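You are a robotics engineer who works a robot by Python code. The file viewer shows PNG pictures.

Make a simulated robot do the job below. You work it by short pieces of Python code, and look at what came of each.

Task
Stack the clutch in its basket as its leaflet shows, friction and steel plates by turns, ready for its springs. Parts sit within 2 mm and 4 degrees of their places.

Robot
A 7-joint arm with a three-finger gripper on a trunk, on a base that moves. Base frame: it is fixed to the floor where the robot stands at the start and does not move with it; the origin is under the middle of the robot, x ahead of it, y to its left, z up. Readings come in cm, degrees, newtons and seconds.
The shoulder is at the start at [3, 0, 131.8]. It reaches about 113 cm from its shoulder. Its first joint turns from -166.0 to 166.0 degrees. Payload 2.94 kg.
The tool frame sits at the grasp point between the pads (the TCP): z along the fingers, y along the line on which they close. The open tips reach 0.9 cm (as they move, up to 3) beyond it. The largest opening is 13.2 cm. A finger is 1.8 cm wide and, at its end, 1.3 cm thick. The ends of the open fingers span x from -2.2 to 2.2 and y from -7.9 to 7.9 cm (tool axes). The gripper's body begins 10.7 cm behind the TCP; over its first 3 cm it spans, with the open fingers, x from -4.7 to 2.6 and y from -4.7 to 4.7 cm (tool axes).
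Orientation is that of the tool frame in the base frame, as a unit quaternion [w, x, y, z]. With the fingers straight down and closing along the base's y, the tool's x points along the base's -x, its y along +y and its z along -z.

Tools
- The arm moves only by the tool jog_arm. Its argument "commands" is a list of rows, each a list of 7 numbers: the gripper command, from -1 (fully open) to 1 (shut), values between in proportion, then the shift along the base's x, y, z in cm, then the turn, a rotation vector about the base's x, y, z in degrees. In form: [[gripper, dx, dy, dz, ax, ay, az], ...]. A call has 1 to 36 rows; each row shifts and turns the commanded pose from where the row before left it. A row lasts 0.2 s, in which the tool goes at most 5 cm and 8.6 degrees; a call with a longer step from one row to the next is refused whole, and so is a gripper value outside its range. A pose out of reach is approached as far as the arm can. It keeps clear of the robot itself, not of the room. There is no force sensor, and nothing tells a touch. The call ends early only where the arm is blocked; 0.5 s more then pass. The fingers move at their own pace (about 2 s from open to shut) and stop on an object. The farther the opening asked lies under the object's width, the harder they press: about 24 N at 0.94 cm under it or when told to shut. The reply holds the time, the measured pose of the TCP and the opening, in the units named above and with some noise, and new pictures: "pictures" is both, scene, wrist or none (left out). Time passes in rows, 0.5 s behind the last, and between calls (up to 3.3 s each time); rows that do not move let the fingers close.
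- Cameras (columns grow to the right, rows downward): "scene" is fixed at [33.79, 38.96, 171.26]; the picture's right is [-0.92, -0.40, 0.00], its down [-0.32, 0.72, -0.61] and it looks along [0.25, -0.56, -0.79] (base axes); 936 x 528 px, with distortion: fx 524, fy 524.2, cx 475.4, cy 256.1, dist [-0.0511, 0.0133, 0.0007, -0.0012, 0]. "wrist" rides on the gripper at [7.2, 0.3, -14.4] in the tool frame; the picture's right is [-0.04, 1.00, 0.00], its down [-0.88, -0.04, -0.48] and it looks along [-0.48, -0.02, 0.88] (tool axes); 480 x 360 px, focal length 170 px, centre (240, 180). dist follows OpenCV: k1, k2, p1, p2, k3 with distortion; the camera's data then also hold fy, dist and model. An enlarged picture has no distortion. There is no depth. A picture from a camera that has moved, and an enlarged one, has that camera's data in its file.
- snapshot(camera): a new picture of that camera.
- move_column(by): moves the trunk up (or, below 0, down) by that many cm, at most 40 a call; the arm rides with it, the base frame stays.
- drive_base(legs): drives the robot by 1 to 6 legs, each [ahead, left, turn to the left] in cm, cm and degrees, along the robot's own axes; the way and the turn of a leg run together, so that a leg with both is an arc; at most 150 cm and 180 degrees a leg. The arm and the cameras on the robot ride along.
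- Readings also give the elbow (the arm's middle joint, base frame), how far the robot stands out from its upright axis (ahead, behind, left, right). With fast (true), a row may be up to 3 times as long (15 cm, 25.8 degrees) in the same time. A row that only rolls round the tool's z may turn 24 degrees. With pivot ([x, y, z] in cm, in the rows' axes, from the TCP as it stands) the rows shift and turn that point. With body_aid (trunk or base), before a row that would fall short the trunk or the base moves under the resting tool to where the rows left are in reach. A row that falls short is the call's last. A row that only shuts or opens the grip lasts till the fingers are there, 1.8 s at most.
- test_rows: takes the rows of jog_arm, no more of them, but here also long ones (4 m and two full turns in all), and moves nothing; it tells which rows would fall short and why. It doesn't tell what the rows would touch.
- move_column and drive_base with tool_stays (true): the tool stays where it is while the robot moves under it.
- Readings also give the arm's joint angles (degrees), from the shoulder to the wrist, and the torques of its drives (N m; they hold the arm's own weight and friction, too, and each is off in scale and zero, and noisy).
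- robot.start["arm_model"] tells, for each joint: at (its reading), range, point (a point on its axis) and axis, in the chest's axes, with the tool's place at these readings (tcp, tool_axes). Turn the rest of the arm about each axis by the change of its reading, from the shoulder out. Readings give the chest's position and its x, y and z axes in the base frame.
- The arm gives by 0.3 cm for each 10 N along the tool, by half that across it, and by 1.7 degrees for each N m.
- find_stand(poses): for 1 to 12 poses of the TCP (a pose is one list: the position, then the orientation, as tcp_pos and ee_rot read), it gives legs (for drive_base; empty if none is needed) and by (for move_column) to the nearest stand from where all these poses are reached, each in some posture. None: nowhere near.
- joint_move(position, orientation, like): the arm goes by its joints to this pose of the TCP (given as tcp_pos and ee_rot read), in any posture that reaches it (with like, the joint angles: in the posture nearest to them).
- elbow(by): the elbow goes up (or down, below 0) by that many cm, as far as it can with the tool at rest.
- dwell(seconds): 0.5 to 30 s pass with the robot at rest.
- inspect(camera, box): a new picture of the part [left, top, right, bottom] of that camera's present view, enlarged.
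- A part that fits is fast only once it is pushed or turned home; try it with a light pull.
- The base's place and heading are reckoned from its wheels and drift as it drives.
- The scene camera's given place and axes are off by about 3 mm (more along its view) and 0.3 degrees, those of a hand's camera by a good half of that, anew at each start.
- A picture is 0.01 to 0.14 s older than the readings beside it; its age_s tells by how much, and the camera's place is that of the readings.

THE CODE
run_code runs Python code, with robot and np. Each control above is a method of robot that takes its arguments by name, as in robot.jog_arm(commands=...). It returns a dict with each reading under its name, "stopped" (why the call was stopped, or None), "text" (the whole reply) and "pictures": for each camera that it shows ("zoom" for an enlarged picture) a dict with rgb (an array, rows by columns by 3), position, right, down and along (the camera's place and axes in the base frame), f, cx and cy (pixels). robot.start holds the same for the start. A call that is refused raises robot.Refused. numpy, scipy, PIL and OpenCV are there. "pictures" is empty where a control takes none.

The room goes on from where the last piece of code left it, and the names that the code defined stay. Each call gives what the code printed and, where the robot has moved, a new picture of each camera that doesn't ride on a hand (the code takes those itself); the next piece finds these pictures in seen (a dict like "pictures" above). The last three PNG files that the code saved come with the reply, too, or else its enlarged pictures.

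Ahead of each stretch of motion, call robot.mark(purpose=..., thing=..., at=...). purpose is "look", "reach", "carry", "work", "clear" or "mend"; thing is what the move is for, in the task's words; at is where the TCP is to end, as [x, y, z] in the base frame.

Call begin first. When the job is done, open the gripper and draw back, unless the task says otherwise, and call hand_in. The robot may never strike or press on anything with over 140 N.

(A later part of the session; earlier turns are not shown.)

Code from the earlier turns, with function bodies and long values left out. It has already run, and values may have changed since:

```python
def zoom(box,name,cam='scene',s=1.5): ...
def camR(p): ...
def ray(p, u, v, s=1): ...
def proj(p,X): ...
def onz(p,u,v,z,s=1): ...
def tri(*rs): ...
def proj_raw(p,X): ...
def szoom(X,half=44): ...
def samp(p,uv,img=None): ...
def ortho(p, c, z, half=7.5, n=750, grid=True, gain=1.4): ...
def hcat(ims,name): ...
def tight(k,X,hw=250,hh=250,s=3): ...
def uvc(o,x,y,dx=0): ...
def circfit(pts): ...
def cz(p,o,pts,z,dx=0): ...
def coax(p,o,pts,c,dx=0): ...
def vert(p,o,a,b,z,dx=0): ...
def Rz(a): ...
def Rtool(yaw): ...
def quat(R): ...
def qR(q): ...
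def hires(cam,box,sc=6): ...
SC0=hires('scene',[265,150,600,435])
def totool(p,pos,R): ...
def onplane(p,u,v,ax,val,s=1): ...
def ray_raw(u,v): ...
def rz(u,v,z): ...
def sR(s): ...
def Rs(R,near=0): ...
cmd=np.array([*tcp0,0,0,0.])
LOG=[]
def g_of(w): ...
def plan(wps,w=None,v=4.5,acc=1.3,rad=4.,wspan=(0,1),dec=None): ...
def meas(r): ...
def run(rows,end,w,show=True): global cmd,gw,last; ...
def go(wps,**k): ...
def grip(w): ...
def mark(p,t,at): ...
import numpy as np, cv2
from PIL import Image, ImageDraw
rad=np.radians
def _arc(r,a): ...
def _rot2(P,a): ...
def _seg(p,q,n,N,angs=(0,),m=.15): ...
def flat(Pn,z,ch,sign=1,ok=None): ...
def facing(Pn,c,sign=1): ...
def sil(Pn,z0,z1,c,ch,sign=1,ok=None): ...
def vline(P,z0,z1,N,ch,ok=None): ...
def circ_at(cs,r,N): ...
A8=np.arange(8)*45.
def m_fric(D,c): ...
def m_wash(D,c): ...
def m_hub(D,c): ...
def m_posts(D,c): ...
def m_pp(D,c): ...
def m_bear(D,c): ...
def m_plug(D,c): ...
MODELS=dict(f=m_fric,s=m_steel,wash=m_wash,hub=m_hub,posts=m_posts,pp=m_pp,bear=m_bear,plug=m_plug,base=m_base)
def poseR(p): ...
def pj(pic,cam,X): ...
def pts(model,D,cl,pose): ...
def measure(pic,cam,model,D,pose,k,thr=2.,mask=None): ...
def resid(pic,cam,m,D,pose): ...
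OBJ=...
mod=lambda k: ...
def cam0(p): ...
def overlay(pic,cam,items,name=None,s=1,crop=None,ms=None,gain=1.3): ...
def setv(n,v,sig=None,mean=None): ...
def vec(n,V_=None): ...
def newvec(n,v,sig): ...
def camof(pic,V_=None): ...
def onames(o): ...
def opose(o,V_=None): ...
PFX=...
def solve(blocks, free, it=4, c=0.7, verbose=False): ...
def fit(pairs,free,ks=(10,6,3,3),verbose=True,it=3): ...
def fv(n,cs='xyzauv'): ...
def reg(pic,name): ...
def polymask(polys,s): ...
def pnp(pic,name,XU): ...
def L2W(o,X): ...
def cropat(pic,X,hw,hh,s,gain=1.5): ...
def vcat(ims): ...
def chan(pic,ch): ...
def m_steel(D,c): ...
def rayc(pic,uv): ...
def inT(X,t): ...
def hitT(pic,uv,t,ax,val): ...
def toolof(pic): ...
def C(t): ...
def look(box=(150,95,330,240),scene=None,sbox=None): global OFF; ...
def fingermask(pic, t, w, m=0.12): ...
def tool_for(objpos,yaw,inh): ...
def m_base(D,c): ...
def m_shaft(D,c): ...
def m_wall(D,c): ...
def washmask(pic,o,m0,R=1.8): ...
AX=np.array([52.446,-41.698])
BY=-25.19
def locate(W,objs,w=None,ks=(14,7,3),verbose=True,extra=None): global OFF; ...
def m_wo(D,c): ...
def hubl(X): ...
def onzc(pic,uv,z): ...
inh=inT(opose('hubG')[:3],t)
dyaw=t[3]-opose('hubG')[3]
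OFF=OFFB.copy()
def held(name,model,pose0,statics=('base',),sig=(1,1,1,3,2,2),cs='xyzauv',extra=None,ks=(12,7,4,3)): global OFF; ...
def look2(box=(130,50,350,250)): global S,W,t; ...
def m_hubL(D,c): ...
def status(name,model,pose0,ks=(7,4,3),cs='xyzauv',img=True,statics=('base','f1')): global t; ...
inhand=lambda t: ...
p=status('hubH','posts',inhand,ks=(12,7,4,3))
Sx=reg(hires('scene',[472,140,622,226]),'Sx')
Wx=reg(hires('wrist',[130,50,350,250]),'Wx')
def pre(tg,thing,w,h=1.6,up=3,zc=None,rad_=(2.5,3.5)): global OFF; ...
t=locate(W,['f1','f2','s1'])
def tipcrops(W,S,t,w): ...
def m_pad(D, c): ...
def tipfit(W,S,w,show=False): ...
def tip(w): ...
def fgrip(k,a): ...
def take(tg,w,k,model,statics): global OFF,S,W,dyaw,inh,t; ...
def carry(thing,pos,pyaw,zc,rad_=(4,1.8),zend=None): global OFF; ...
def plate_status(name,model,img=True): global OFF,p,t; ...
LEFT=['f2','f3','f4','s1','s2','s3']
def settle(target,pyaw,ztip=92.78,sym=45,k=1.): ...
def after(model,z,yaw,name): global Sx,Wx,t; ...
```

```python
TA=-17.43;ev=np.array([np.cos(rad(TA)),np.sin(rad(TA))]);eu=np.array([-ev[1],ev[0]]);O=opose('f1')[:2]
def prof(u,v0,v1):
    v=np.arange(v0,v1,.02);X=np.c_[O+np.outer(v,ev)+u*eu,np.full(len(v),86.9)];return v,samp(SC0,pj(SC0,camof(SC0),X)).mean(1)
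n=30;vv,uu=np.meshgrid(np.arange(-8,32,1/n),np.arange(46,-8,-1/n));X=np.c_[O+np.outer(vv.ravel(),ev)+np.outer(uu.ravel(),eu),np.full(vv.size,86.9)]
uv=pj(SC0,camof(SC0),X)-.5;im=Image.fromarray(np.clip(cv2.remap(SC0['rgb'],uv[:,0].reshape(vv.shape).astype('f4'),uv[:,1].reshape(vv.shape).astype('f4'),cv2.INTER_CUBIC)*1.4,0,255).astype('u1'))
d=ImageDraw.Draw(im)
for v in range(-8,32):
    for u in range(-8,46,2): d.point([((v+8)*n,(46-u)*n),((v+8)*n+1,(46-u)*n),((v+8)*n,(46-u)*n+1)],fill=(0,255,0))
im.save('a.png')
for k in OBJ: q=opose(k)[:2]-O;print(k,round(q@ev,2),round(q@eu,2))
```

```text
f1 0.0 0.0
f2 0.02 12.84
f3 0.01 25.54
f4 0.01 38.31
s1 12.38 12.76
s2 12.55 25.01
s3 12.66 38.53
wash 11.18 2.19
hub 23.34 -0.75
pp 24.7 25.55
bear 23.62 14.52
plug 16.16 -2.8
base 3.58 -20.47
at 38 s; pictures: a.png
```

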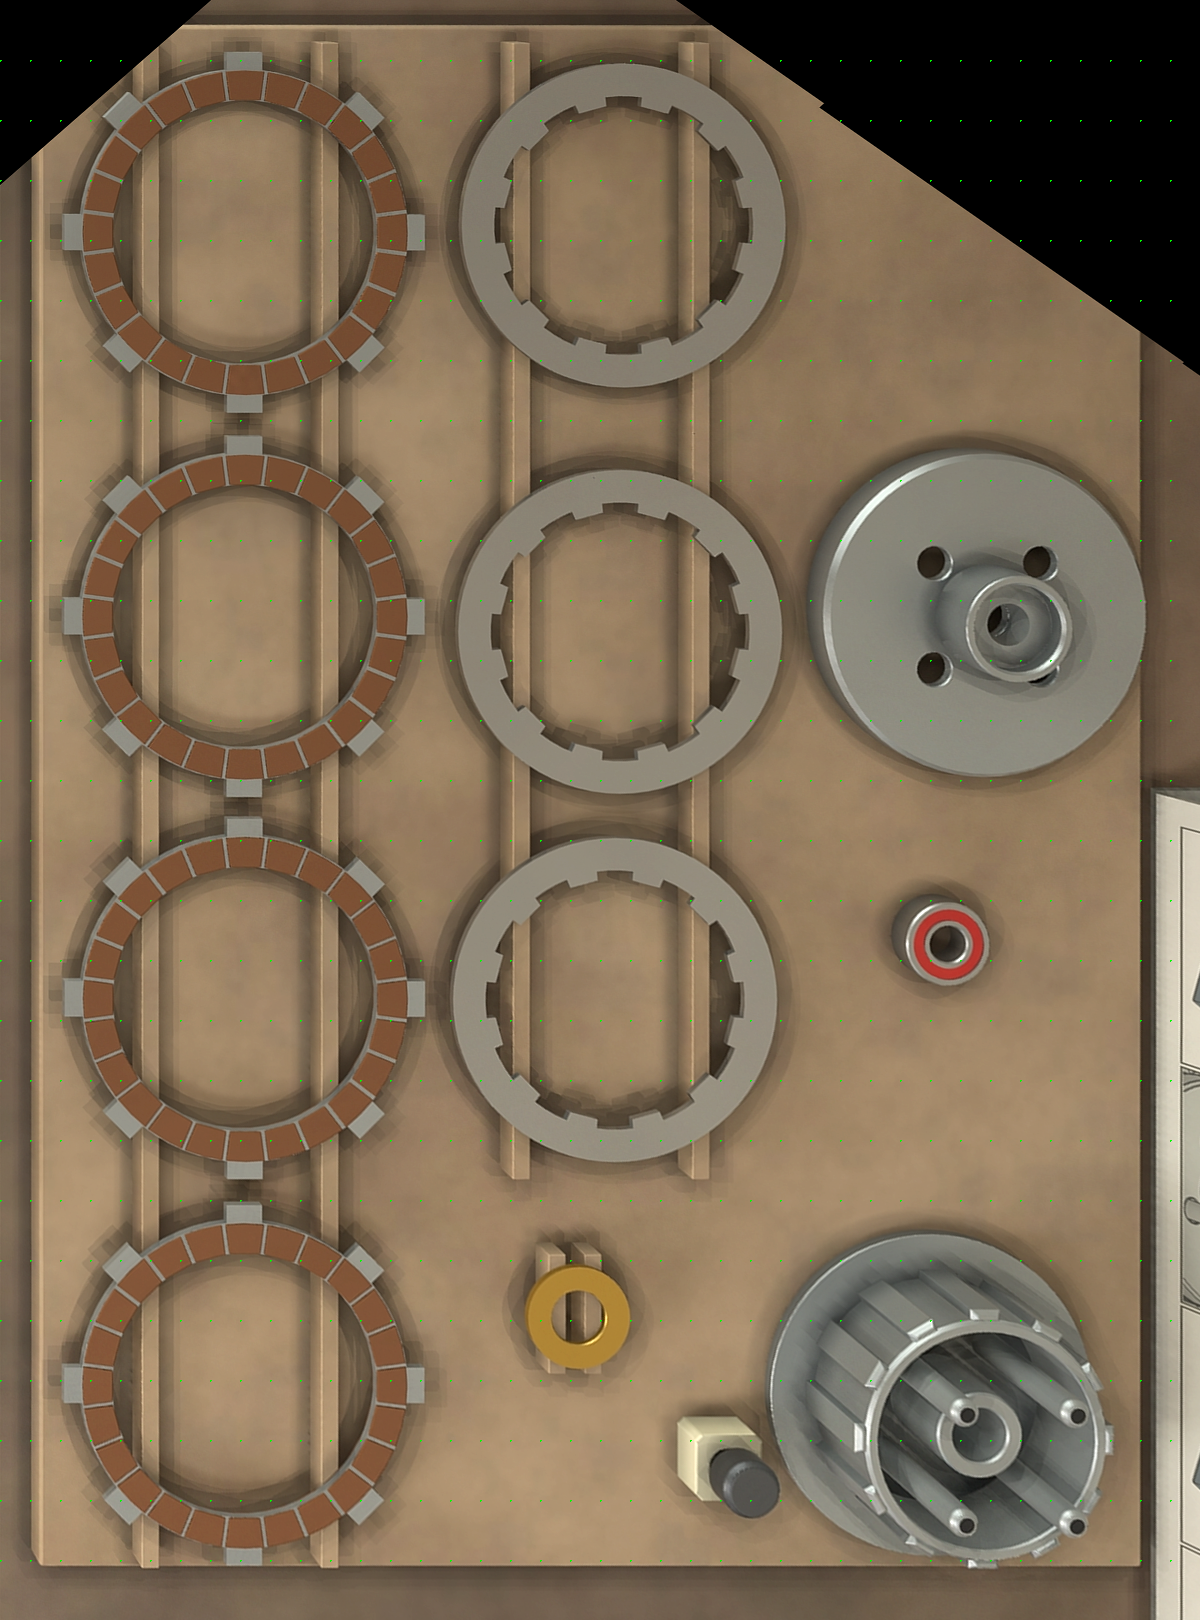

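```python
from scipy.spatial import cKDTree
def outline(k):
    p=opose(k)
    if k[0]=='f':
        P_=[_arc(5.4,np.arange(0,360,1))[0]]+[_seg(a,b,(1,0),12,A8,0)[0] for a,b in(((6,-.6),(6,.6)),((5.3,.6),(6,.6)),((5.3,-.6),(6,-.6)))];P_=_rot2(np.vstack(P_),p[3])
    else: P_=_arc(dict(bear=1.4,plug=1.5).get(k,5.4),np.arange(0,360,1))[0]
    return P_+p[:2]
RAIL=np.vstack([O+v*ev+np.outer(np.arange(u0,44.7,.05),eu) for v,u0 in[(x,-6.3) for x in(-3.3,-2.7,2.7,3.3)]+[(x,6.7) for x in(9.05,9.65,15.05,15.65)]])
def clear(c,yaw,w0,w1,obst):
    Rm=Rtool(yaw)[:2,:2];out={}
    for n,P_ in obst.items():
        L=(P_-c)@Rm;dm=9
        for x0,x1,y0,y1 in((-2.2,2.2,w1/2,w0/2+1.35),(-.9,.9,-w0/2-1.35,-w1/2)):
            dx=np.maximum(x0-L[:,0],L[:,0]-x1);dy=np.maximum(y0-L[:,1],L[:,1]-y1)
            dm=min(dm,np.where((dx<0)&(dy<0),np.maximum(dx,dy),np.hypot(np.maximum(dx,0),np.maximum(dy,0))).min())
        out[n]=dm
    n=min(out,key=out.get);return round(out[n],2),n
def obst(left,k): return dict(rail=RAIL,**{o:outline(o) for o in left+['pp','bear','plug'] if o!=k})
def scan(k,left):
    if k[0]=='f':
        print(k,[(round(fgrip(k,a)[3]),)+clear(fgrip(k,a)[:2],fgrip(k,a)[3],11.8,11.15,obst(left,k)) for a in(67.5,112.5,-67.5,-112.5)])
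    else:
        r_=[(y,)+clear(opose(k)[:2],y,11.5,10.75,obst(left,k)) for y in range(-140,140,1)]
        print(k,[x for i,x in enumerate(r_[1:-1],1) if x[1]>0.1 and x[1]>=r_[i-1][1] and x[1]>r_[i+1][1]])
for k in['s1','s2','s3']:scan(k,LEFT)
L2=['f2','f3','f4','s1','s2'];print('after s3')
for k in L2:scan(k,L2)
L3=['f2','f4','s1','s2'];print('after f3')
for k in['s1','s2']:scan(k,L3)
print('after s1');L2=['f2','f3','f4','s3','s2']
for k in L2:scan(k,L2)
Image.new('RGB',(8,8)).save('a.png')
```

```text
s1 [(-133, np.float64(0.57), 'f2'), (-82, np.float64(0.62), 'f2')]
s2 [(101, np.float64(0.18), 'rail')]
s3 [(-132, np.float64(0.88), 'f4'), (-81, np.float64(0.8), 'rail'), (-14, np.float64(0.44), 'rail'), (45, np.float64(0.14), 'rail')]
after s3
f2 [(50, np.float64(0.37), 's1'), (95, np.float64(0.42), 's1'), (-85, np.float64(-0.47), 's1'), (-130, np.float64(-0.47), 's1')]
f3 [(50, np.float64(0.43), 's2'), (95, np.float64(0.75), 's2'), (-85, np.float64(-0.25), 's2'), (-130, np.float64(-0.41), 's2')]
f4 [(50, np.float64(1.17), 'rail'), (95, np.float64(1.17), 'rail'), (-85, np.float64(1.19), 'rail'), (-130, np.float64(1.19), 'rail')]
s1 [(-133, np.float64(0.57), 'f2'), (-82, np.float64(0.62), 'f2')]
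s2 [(101, np.float64(0.18), 'rail')]
after f3
s1 [(-133, np.float64(0.57), 'f2'), (-82, np.float64(0.62), 'f2')]
s2 [(49, np.float64(0.48), 'pp'), (99, np.float64(0.3), 'pp')]
after s1
f2 [(50, np.float64(1.16), 'rail'), (95, np.float64(1.16), 'rail'), (-85, np.float64(1.2), 'rail'), (-130, np.float64(1.2), 'rail')]
f3 [(50, np.float64(0.43), 's2'), (95, np.float64(0.75), 's2'), (-85, np.float64(-0.25), 's2'), (-130, np.float64(-0.41), 's2')]
f4 [(50, np.float64(0.75), 's3'), (95, np.float64(0.61), 's3'), (-85, np.float64(-0.29), 's3'), (-130, np.float64(-0.25), 's3')]
s3 [(-132, np.float64(0.88), 'f4'), (-81, np.float64(0.8), 'rail'), (-14, np.float64(0.44), 'rail'), (45, np.float64(0.14), 'rail')]
s2 [(-16, np.float64(0.44), 'rail'), (101, np.float64(0.18), 'rail')]
at 38 s; pictures: a.png
```

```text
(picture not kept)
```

```python
def sgrip(k,yaw):
    p=opose(k);return np.r_[p[:2],p[2]-.21+tip(10.77),yaw]
def pre(tg,thing,w,h=1.6,up=3.2,rad_=(2.5,4)):
    global OFF
    OFF=np.array([-.22,-.01,.19,0,0,0]);zc=cmd[2]+up
    pl=plan([[cmd[0],cmd[1],zc,cmd[3],0,0],C([tg[0],tg[1],max(zc-2.5,tg[2]+h+3),tg[3]]),C([tg[0],tg[1],tg[2]+h,tg[3]])],w=w,rad=rad_,wspan=(0.2,.7),dec=.9)
    tr=robot.test_rows(commands=pl[0])['text']
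    if 'every row' not in tr: print(tr);return False
    mark('reach',thing,tg);run(*pl);return True
tg=sgrip('s3',-14.5);print(tg)
if pre(tg,'first steel plate',11.55):
    W,S,t=look((100,40,380,250));t=locate(W,['s3','s2','f4','f3'])
    hcat([overlay(W,camof(W),[('s',opose('s3')),('f',opose('f4'))],s=.7),Image.fromarray(S['rgb'])],'a.png')
```

```text
[ 78.78   11.868  88.359 -14.5  ]
19 rows; cmd [ 79.     11.878  89.769 -14.5     0.      0.   ] meas [ 78.91   11.94   89.88  -14.591   0.      0.   ] w 11.6 t 42.5 
  q [-8.9, 61.2, 20.3, 50.1, 0.0, 48.0, 23.5] chest [0.92, 0.21, 131.6]
W16 tool [ 78.916  11.92   89.835 -14.463  -0.119   0.007] read-tool [-0.006  0.02   0.045 -0.128  0.119 -0.007] off [-0.083  0.042  0.065  0.037 -0.119  0.007]
    W16 s3 s 239 239 0.18
    W16 s2 s 80 79 0.19
    W16 f4 f 146 131 0.34
    W16 f3 f 58 58 0.35
W16 [-0.179  0.033 -0.087 -0.053  0.027 -0.132] tool [ 78.837  11.751  89.921 -14.592  -0.067   0.046] off [-0.163 -0.127  0.151 -0.092 -0.067  0.046] read-tool [ 0.073  0.189 -0.041  0.001  0.067 -0.046]
at 43 s; pictures: scene
```

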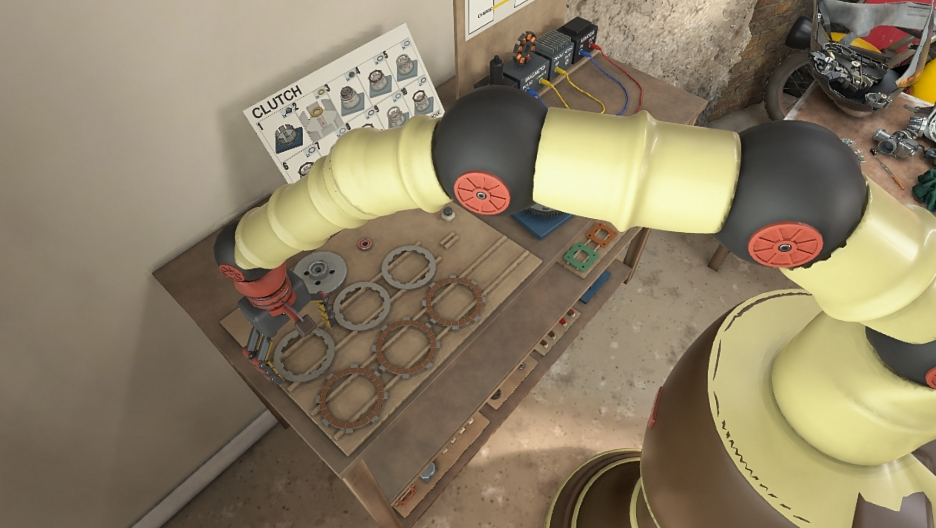

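```python
hcat([overlay(W,camof(W),[('s',opose('s3')),('f',opose('f4'))],s=.6),Image.fromarray(S['rgb'])],'v16.png')
```

```text
at 43 s; pictures: v16.png
```

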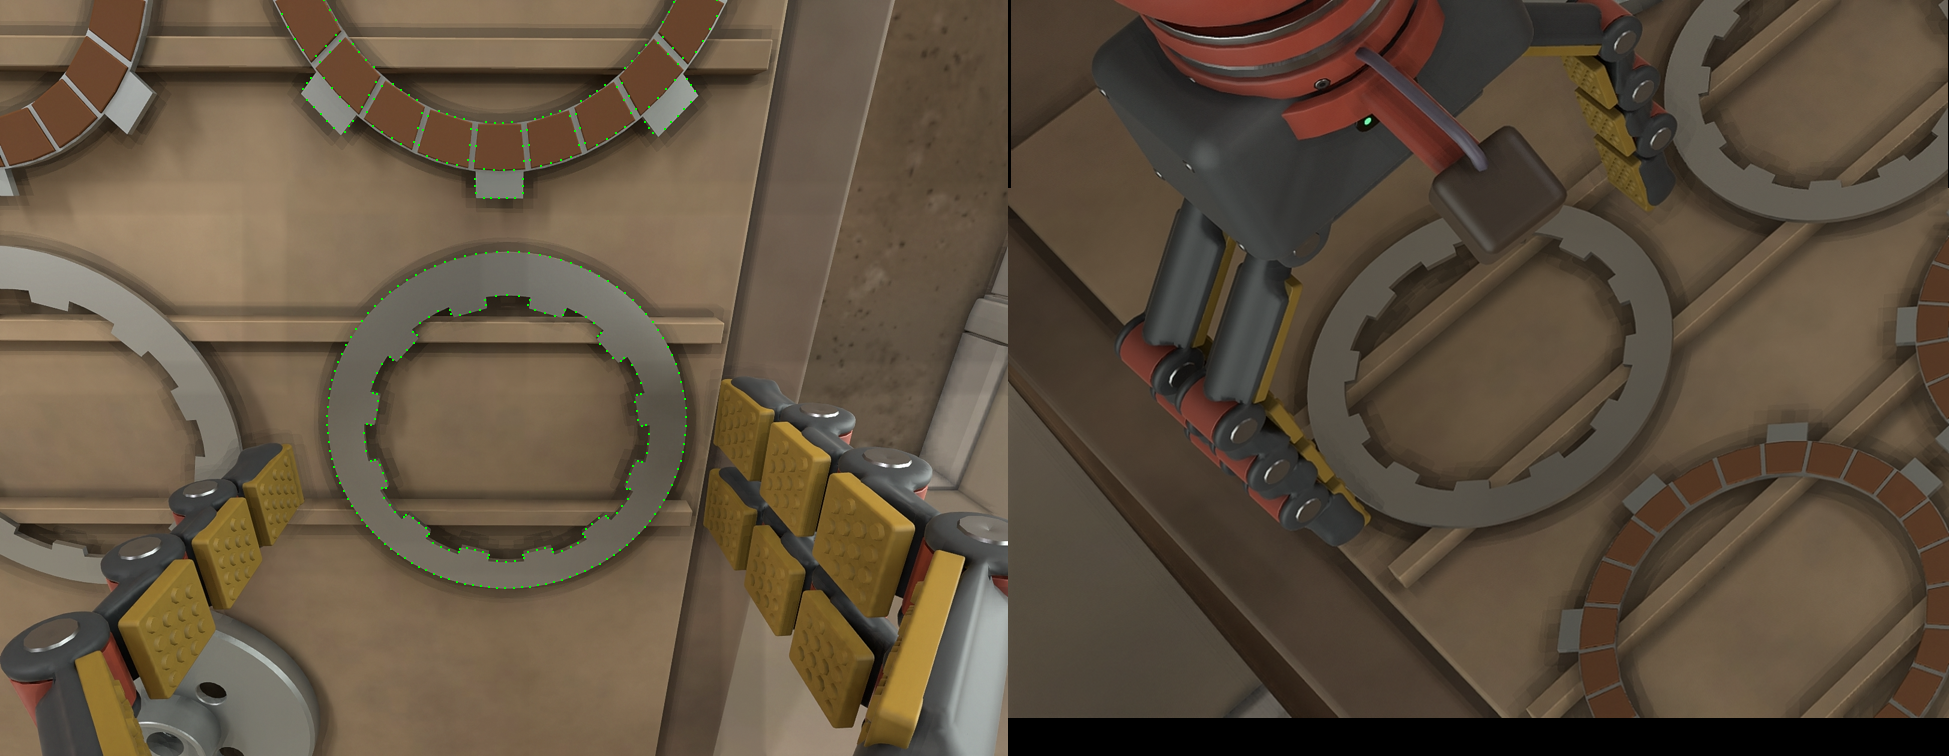

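```python
NI=[0]
_hcat=hcat
def hcat(ims,name):
    NI[0]+=1;_hcat(ims,'v%03d.png'%NI[0])
take(sgrip('s3',-14.5),10.15,'s3','s',['s2','f4'])
```

```text
4 rows; cmd [ 78.942  11.995  88.208 -14.408   0.      0.   ] meas [ 78.73   12.09   88.38  -14.591   0.      0.   ] w 11.6 t 43.8 
  q [-9.0, 62.8, 20.3, 49.3, 0.0, 47.2, 23.6] chest [0.91, 0.22, 131.6]
1 rows; cmd [ 78.942  11.995  88.208 -14.408   0.      0.   ] meas [ 78.79   12.09   88.41  -14.591   0.      0.   ] w 10.78 t 44.7 
  q [-9.0, 62.9, 20.2, 49.1, -0.1, 47.4, 23.6] chest [0.9, 0.22, 131.6]
W17 tool [ 78.827  12.022  88.291 -14.5    -0.136   0.039] read-tool [-0.037  0.068  0.119 -0.092  0.136 -0.039] off [-0.115  0.026  0.083 -0.092 -0.136  0.039]
    W17 s2 s 37 37 0.15
    W17 f4 f 75 69 0.32
    W17 s3G s 215 214 0.16
    S17 s3G s 124 107 0.2
tool [ 78.749  11.873  88.342 -14.584  -0.153   0.063] off [-0.194 -0.123  0.134 -0.176 -0.153  0.063] 
part [78.775 11.863 86.893 -2.471 -0.073 -0.056] moved [-0.004 -0.006 -0.005 -0.022 -0.073 -0.056] 
in hand [-0.029  0.001  1.449] -12.113380691604403 tips below part 0.219
at 45 s; pictures: scene, v001.png
```

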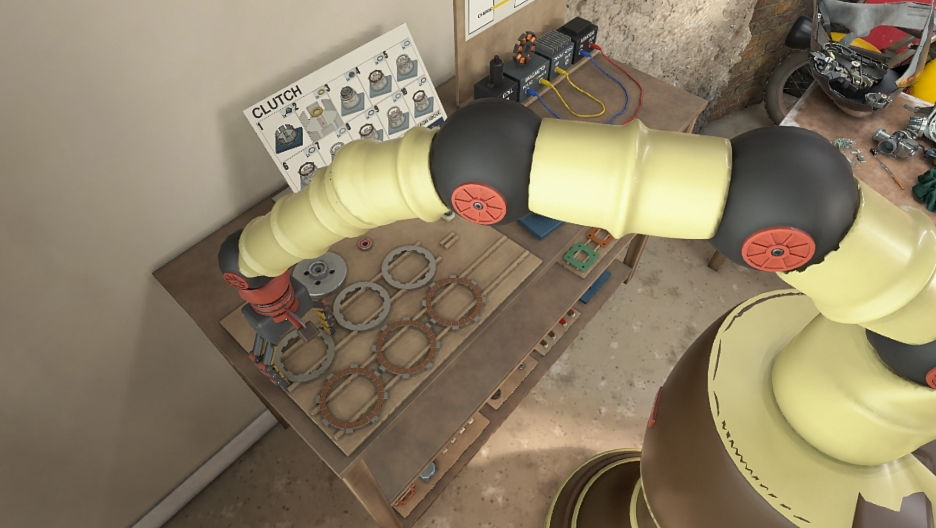

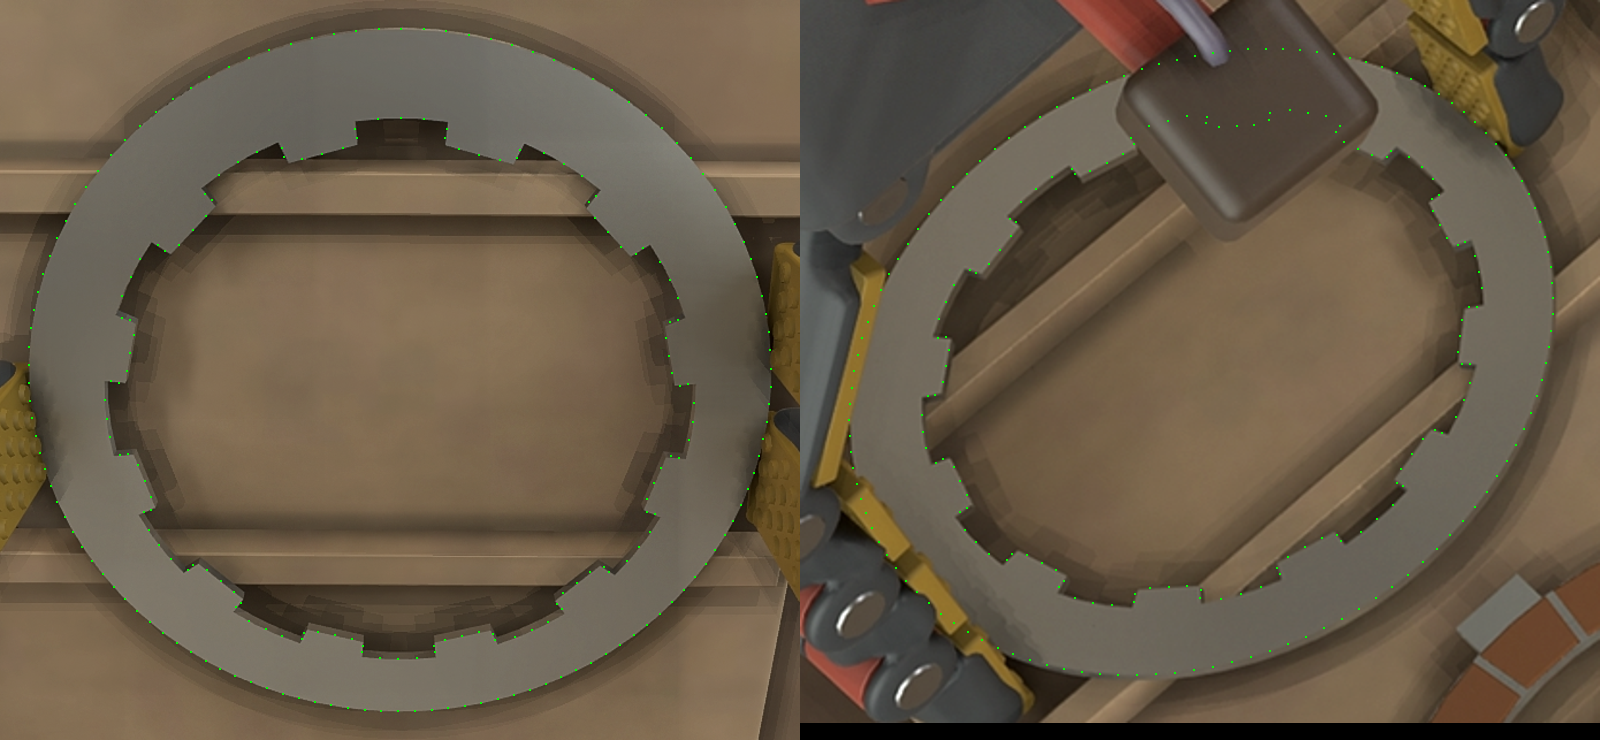

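```python
LEFT.remove('s3')
def m_steelL(D,c):
    E=m_steel(D,c)
    for e in E:e['ch']='aL'
    return E
MODELS['sL']=m_steelL;PFX['sL']='s_'
def carry(thing,pos,pyaw,zc,rad_=(4,1.8),z1=None):
    global OFF
    OFF=np.array([-.2,.02,.19,0.1,0,0]);tg=tool_for(pos,pyaw+dyaw,inh);ztool=zc+inh[2]
    pl=plan([[cmd[0],cmd[1],ztool-.5 if z1 is None else z1+inh[2],cmd[3],0,0],C([tg[0],tg[1],ztool+.5,tg[3]]),C(tg)],rad=rad_,dec=.8,acc=1.0,v=4.3)
    tr=robot.test_rows(commands=pl[0])['text']
    if 'every row' not in tr: print(tr);return False
    mark('carry',thing,tg-[0,0,.4,0]);run(*pl);return True
HC=opose('hubS')[:2].copy();HY=opose('hubS')[3]
if carry('first steel plate',[*HC,93.55],HY+60,96,rad_=(4,2),z1=93.5): plate_status('H','sL')
```

```text
21 rows; cmd [ 52.644 -41.716  94.809  67.453   0.      0.   ] meas [ 52.33  -41.51   94.9    67.253  -0.063   0.095] w 10.78 t 50.1 
  q [40.2, 38.2, 31.7, 74.0, 0.1, 35.8, -107.5] chest [0.62, -0.26, 131.7]
W18 tool [ 52.383 -41.569  94.851  67.339   0.04    0.094] read-tool [-0.053  0.059  0.049 -0.086 -0.103  0.002] off [-0.261  0.146  0.042 -0.113  0.04   0.094]
    W18 base base 91 91 0.04
    W18 H sL 201 190 0.31
    S18 H sL 119 106 0.11
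    W18 hubS posts 48 48 0.13
    S18 hubS posts 48 48 0.14
tool [ 52.366 -41.536  94.912  67.299  -0.021   0.033] off [-0.278  0.179  0.103 -0.153 -0.021  0.033] 
 H [ 52.376 -41.508  93.463  79.414   0.122   0.101] in hand [-0.031  0.001  1.45 ] -12.11 
 hub [ 52.455 -41.672  89.653  19.663   0.      0.   ] to axis [ 0.07 -0.19] to hub [ 0.079 -0.164] tips z 93.245
at 50 s; pictures: scene, v002.png
```

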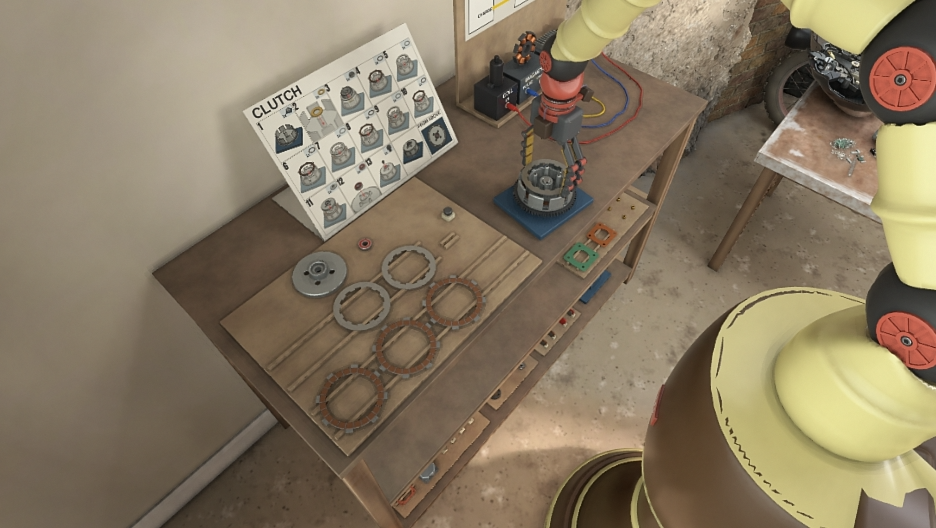

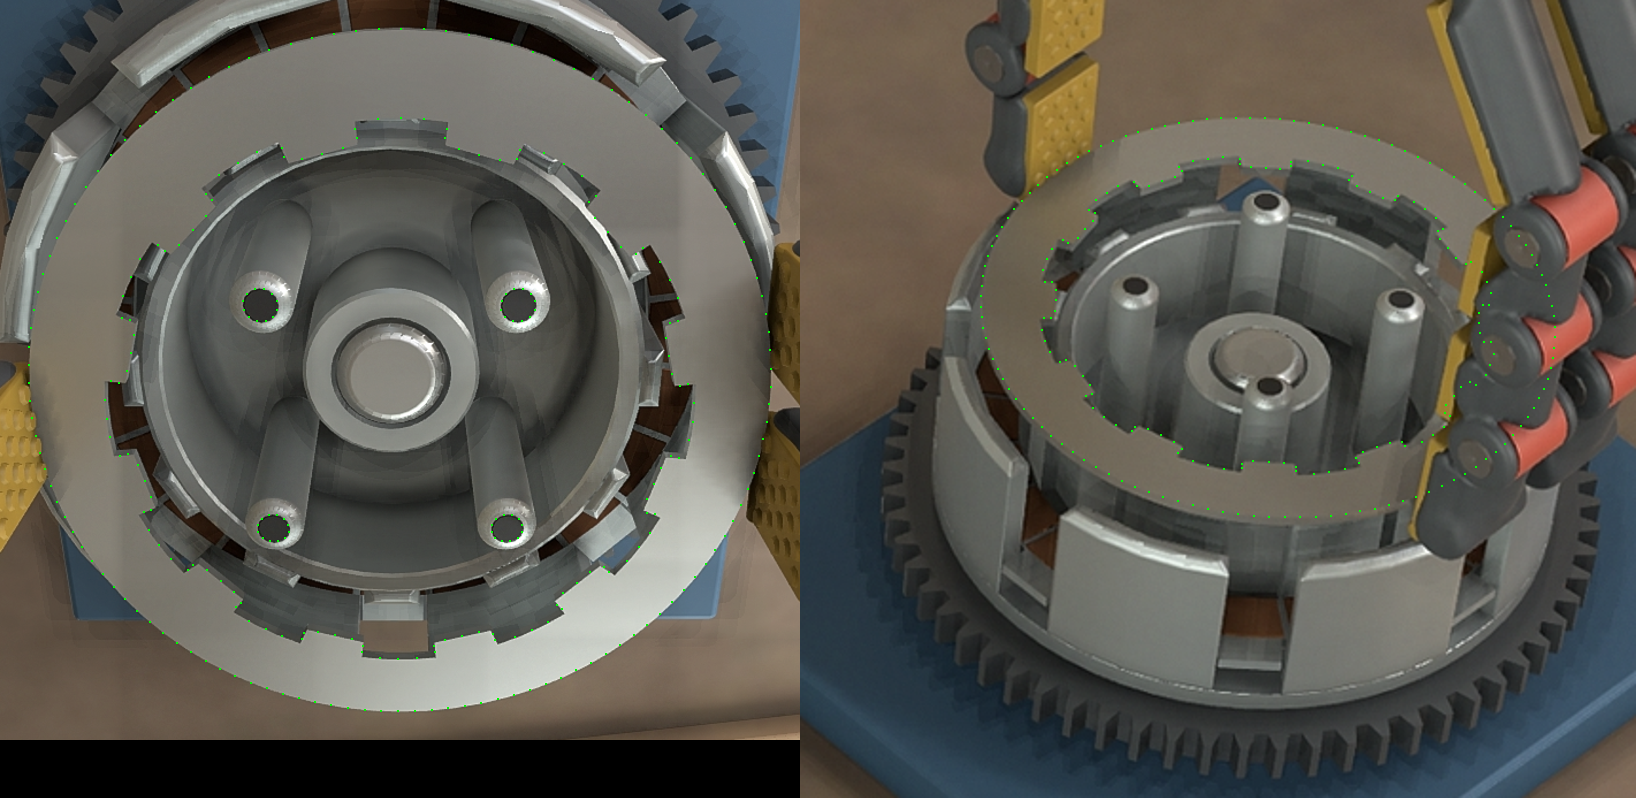

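```python
eT=np.array([.63,.78]);eR=np.array([.78,-.63])
def settle(target,pyaw,ztip=92.9,sym=45,bT=0.,bR=0.):
    d=np.array(target)-p[:2]+bT*eT+bR*eR;da=(pyaw-p[3]+sym/2)%sym-sym/2;dz=ztip-(t[2]-tip(W['w']))
    print('move',d,dz,da);go([cmd+[d[0],d[1],dz,da,0,0]],acc=.35,dec=.25)
settle(HC,HY,sym=30,bT=.04,bR=.01)
plate_status('H','sL')
```

```text
move [ 0.111 -0.135] -0.3447764961263715 0.25221248012434216
3 rows; cmd [ 52.755 -41.851  94.464  67.705   0.      0.   ] meas [ 52.62  -41.73   94.62   67.73    0.19    0.128] w 10.78 t 51.0 
  q [40.2, 38.9, 31.5, 73.4, 0.1, 36.0, -108.1] chest [0.62, -0.29, 131.7]
W19 tool [ 52.475 -41.832  94.568  67.846   0.084   0.053] read-tool [ 0.145  0.102  0.052 -0.116  0.107  0.074] off [-0.28   0.019  0.104  0.141  0.084  0.053]
    W19 base base 94 94 0.04
    W19 H sL 201 181 0.32
    S19 H sL 126 109 0.12
    W19 hubS posts 48 48 0.11
    S19 hubS posts 48 48 0.17
tool [ 52.524 -41.72   94.609  67.809   0.087   0.082] off [-0.231  0.131  0.144  0.104  0.087  0.082] 
 H [ 52.533 -41.691  93.16   79.928   0.271   0.174] in hand [-0.029 -0.     1.448] -12.12 
 hub [ 52.451 -41.667  89.656  19.666   0.      0.   ] to axis [-0.087 -0.007] to hub [-0.082  0.025] tips z 92.941
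at 51 s; pictures: scene, v003.png
```

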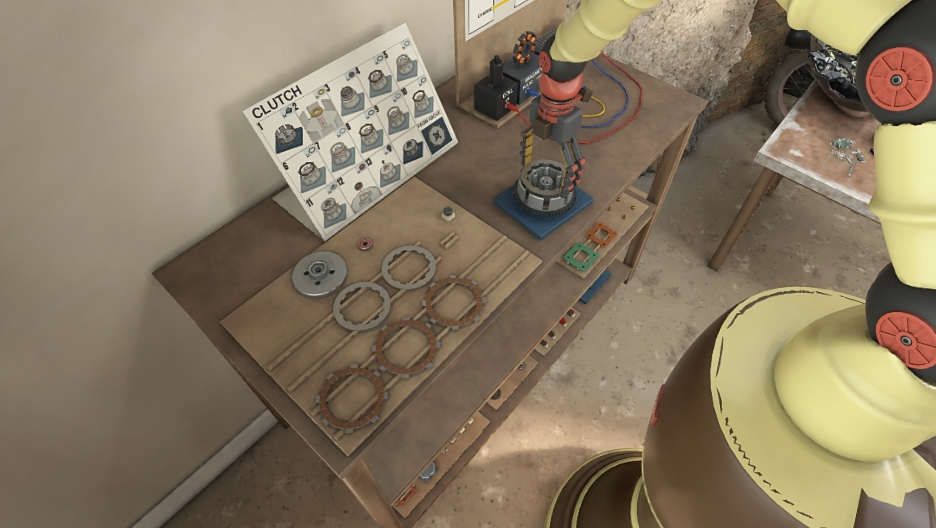

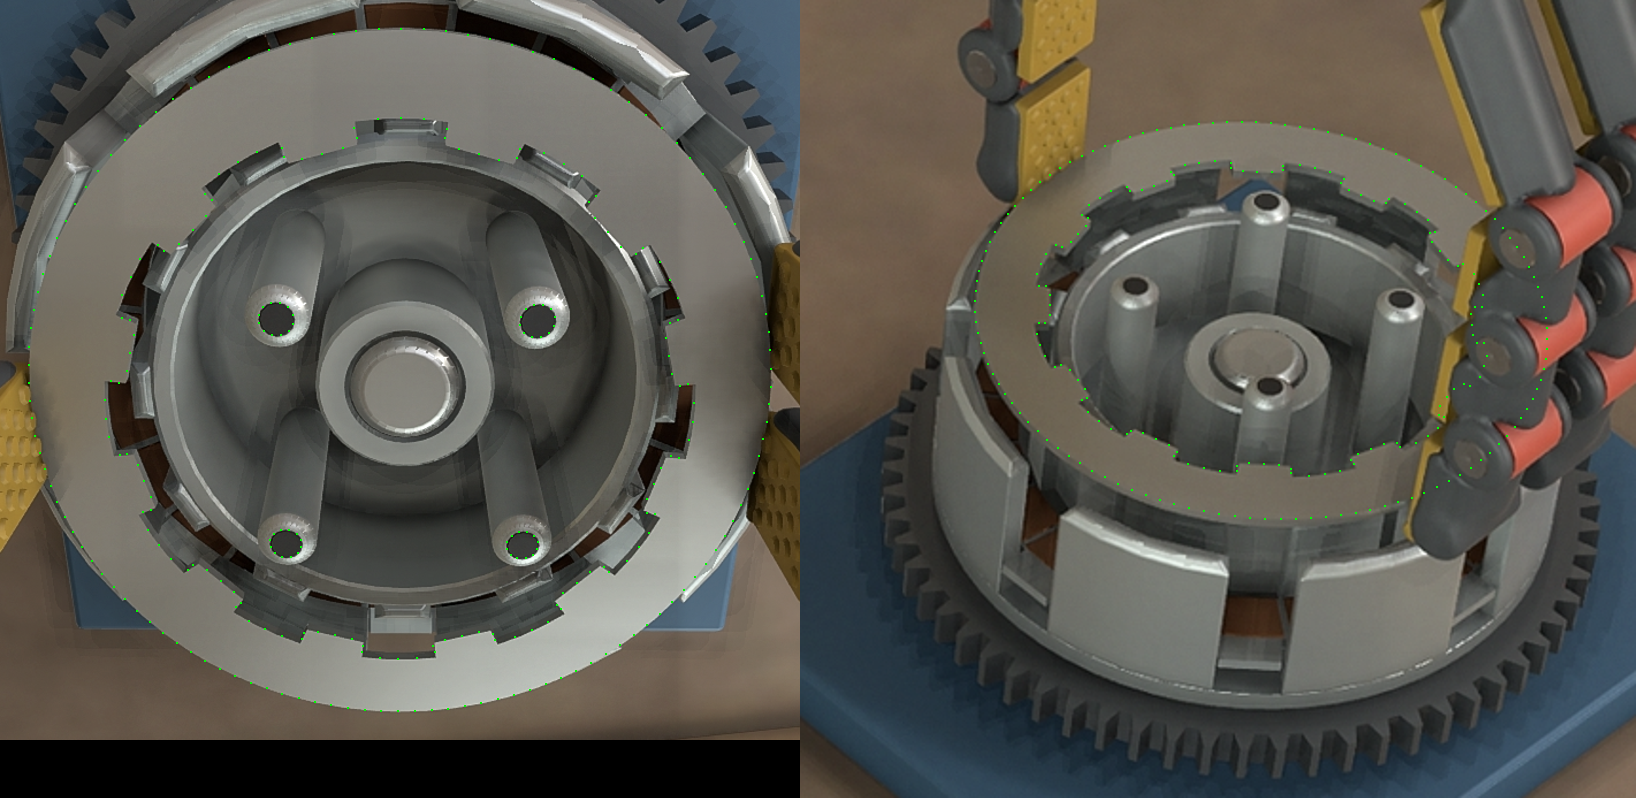

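```python
go([cmd+[-.07,.02,-.05,-.15,0,0]],acc=.35,dec=.25)
plate_status('H','sL')
```

```text
1 rows; cmd [ 52.685 -41.831  94.414  67.555   0.      0.   ] meas [ 52.49  -41.55   94.51   67.73    0.19    0.128] w 10.78 t 51.6 
  q [40.2, 38.9, 31.6, 73.5, 0.2, 35.8, -108.2] chest [0.62, -0.29, 131.7]
W20 tool [ 52.523 -41.804  94.399  67.778   0.089   0.051] read-tool [-0.033  0.254  0.111 -0.048  0.102  0.077] off [-0.162  0.027 -0.016  0.223  0.089  0.051]
    W20 base base 95 95 0.04
    W20 H sL 200 183 0.35
    S20 H sL 119 108 0.18
    W20 hubS posts 48 48 0.11
    S20 hubS posts 48 48 0.14
tool [ 52.472 -41.654  94.481  67.802   0.088   0.086] off [-0.213  0.177  0.067  0.247  0.088  0.086] 
 H [ 52.48  -41.623  93.032  79.924   0.269   0.146] in hand [-0.03   0.001  1.449] -12.12 
 hub [ 52.452 -41.668  89.655  19.662   0.      0.   ] to axis [-0.034 -0.075] to hub [-0.028 -0.045] tips z 92.813
at 52 s; pictures: scene, v004.png
```

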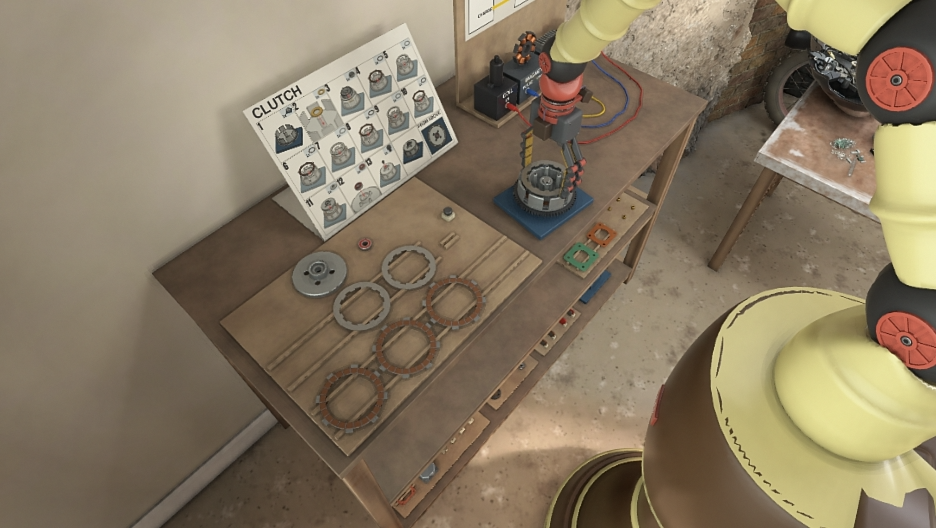

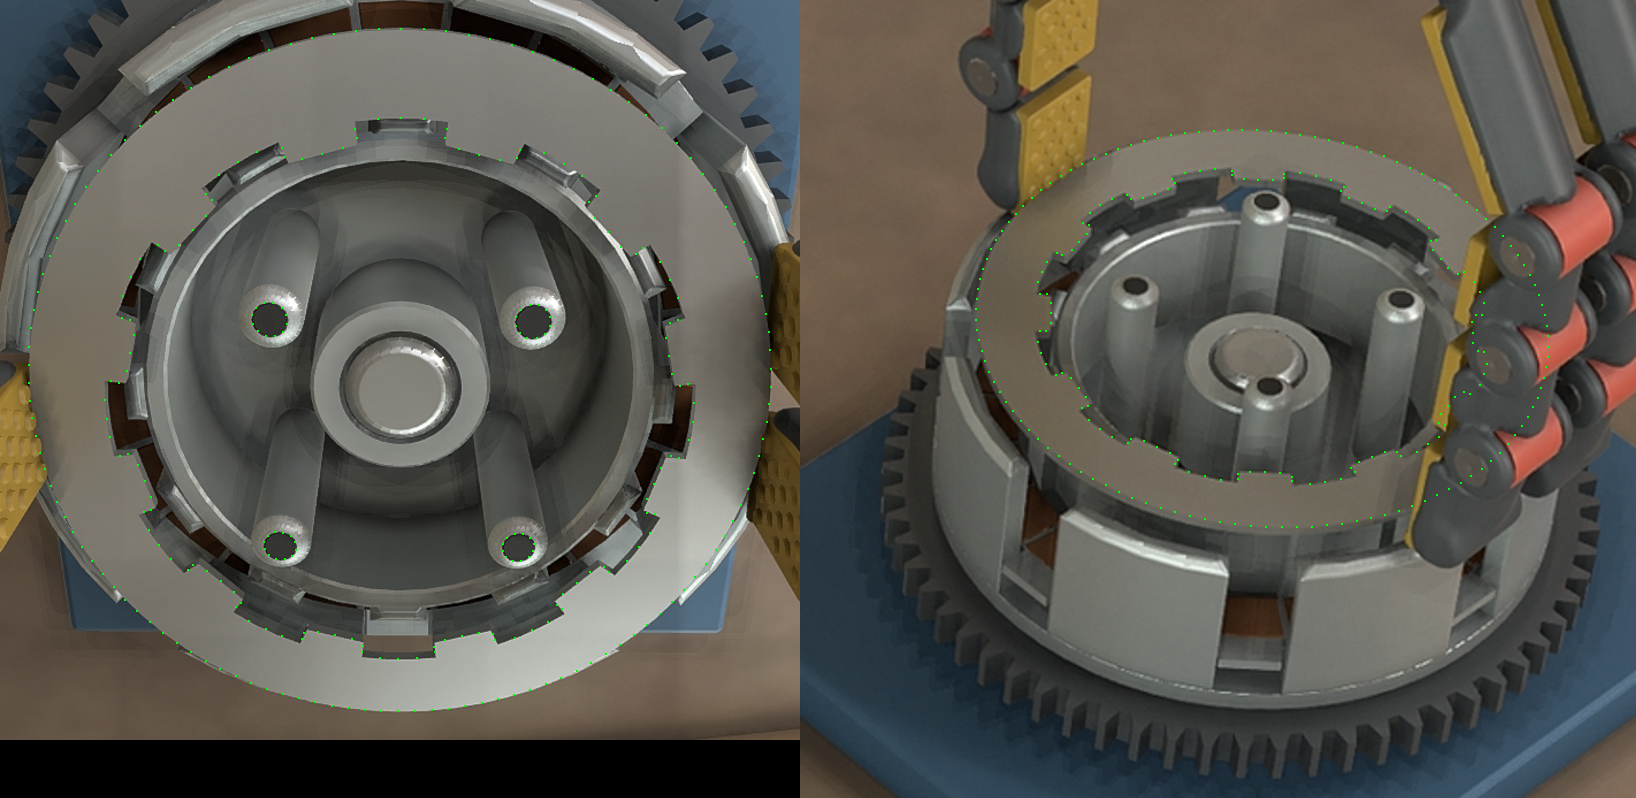

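```python
mark('clear','first steel plate',t)
grip(11.8)
after('sL',90.28,HY,'T1')
```

```text
1 rows; cmd [ 52.685 -41.831  94.414  67.555   0.      0.   ] meas [ 52.45  -41.6    94.53   67.73    0.19    0.128] w 11.74 t 52.5 
  q [40.3, 39.0, 31.6, 73.4, 0.2, 36.0, -108.2] chest [0.61, -0.28, 131.7]
Wx [ 0.068  0.064  0.019  0.011  0.023 -0.098] tool [ 52.452 -41.715  94.497  67.795   0.206   0.23 ] off [-0.233  0.116  0.083  0.24   0.206  0.23 ] read-tool [-0.002  0.115  0.033 -0.065 -0.016 -0.102]
hub [ 52.472 -41.675  89.649  19.667   0.      0.   ]
    Wx T1 sL 139 100 0.3
    Sx T1 sL 32 27 0.18
T1 [ 52.513 -41.678  90.315  20.404   0.118  -0.026] to axis [-0.067 -0.02 ]
at 53 s; pictures: scene, v005.png
```

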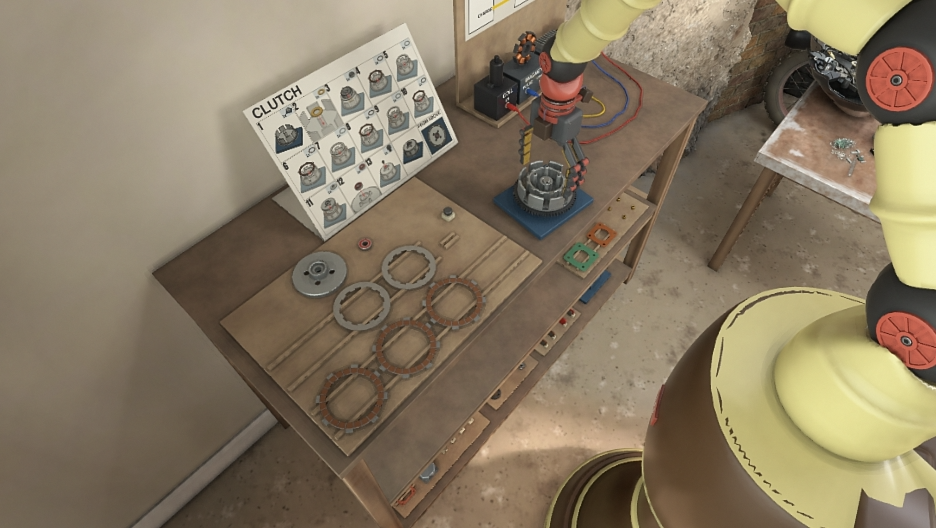

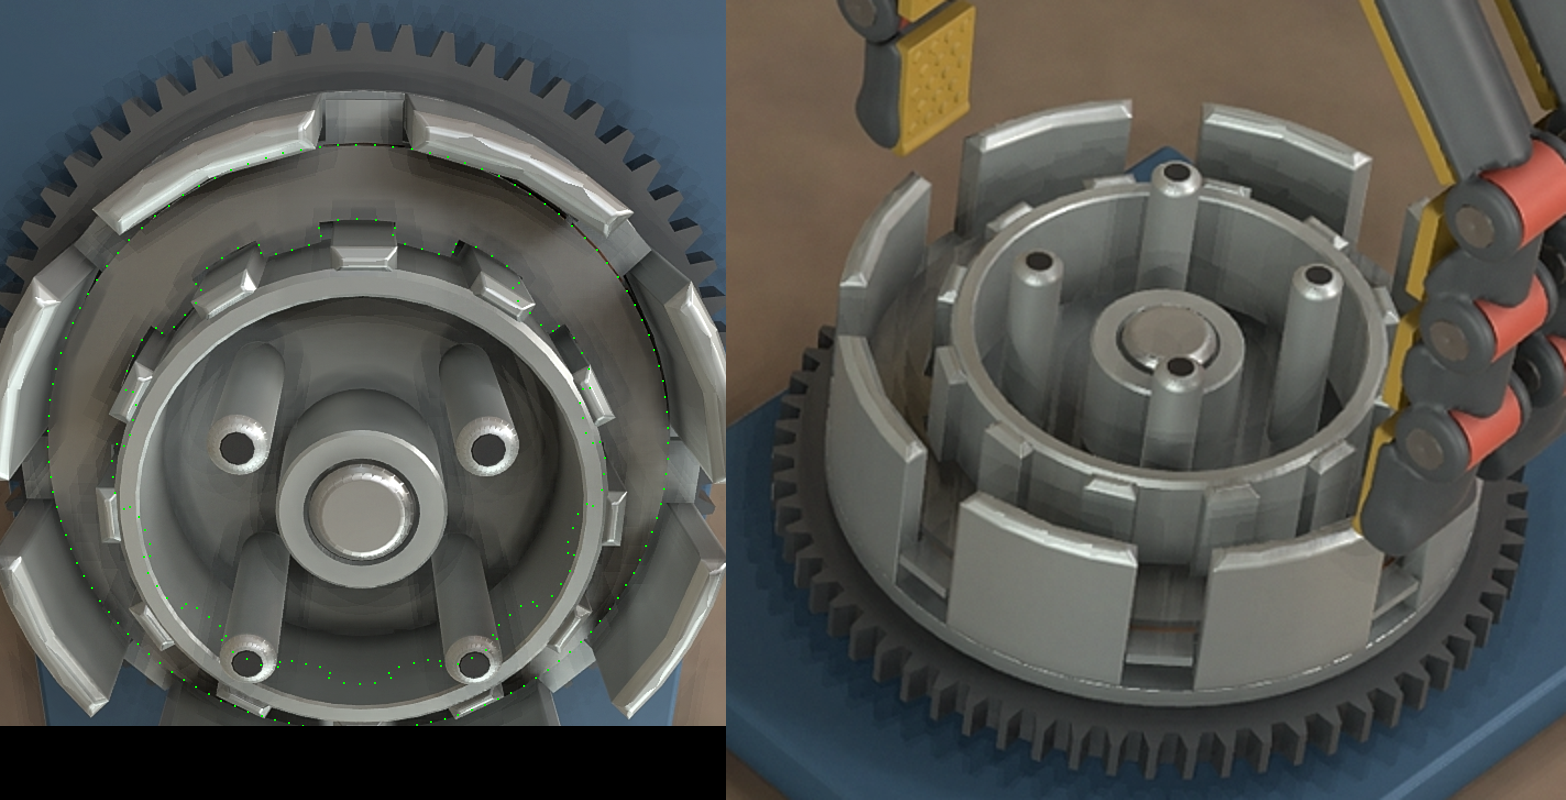

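```python
def fgrip(k,a):
    p=opose(k);yaw=p[3]+a;return np.r_[p[:2]+.185*np.array([np.cos(rad(yaw+90)),np.sin(rad(yaw+90))]),p[2]-.19+tip(11.15),yaw]
tg=fgrip('f3',112.5);print(tg)
if pre(tg,'second friction plate',11.85):
    W,S,t=look((110,50,370,250));t=locate(W,['f3','f2','f4','s2'])
    hcat([overlay(W,camof(W),[('f',opose('f3')),('s',opose('s2'))],s=.6),Image.fromarray(S['rgb'])],'a.png')
```

```text
[62.632  3.249 88.242 95.026]
16 rows; cmd [62.852  3.259 89.652 95.026  0.     0.   ] meas [62.65   3.61  89.74  94.782 -0.084  0.078] w 11.74 t 56.4 
  q [-3.4, 38.4, 35.0, 79.3, 0.1, 27.2, -91.7] chest [0.69, 0.15, 131.62]
W21 tool [62.628  3.572 89.695 95.013  0.108  0.01 ] read-tool [ 0.022  0.038  0.045 -0.231 -0.192  0.067] off [-0.224  0.313  0.043 -0.013  0.108  0.01 ]
    W21 f3 f 411 406 0.22
    W21 f2 f 143 136 0.29
    W21 f4 f 228 226 0.24
    W21 s2 s 123 121 0.26
W21 [ 0.035  0.064 -0.055 -0.113 -0.017 -0.11 ] tool [62.588  3.573 89.759 94.925 -0.008  0.073] off [-0.265  0.314  0.107 -0.101 -0.008  0.073] read-tool [ 0.062  0.037 -0.019 -0.143 -0.076  0.005]
at 56 s; pictures: scene, v006.png
```

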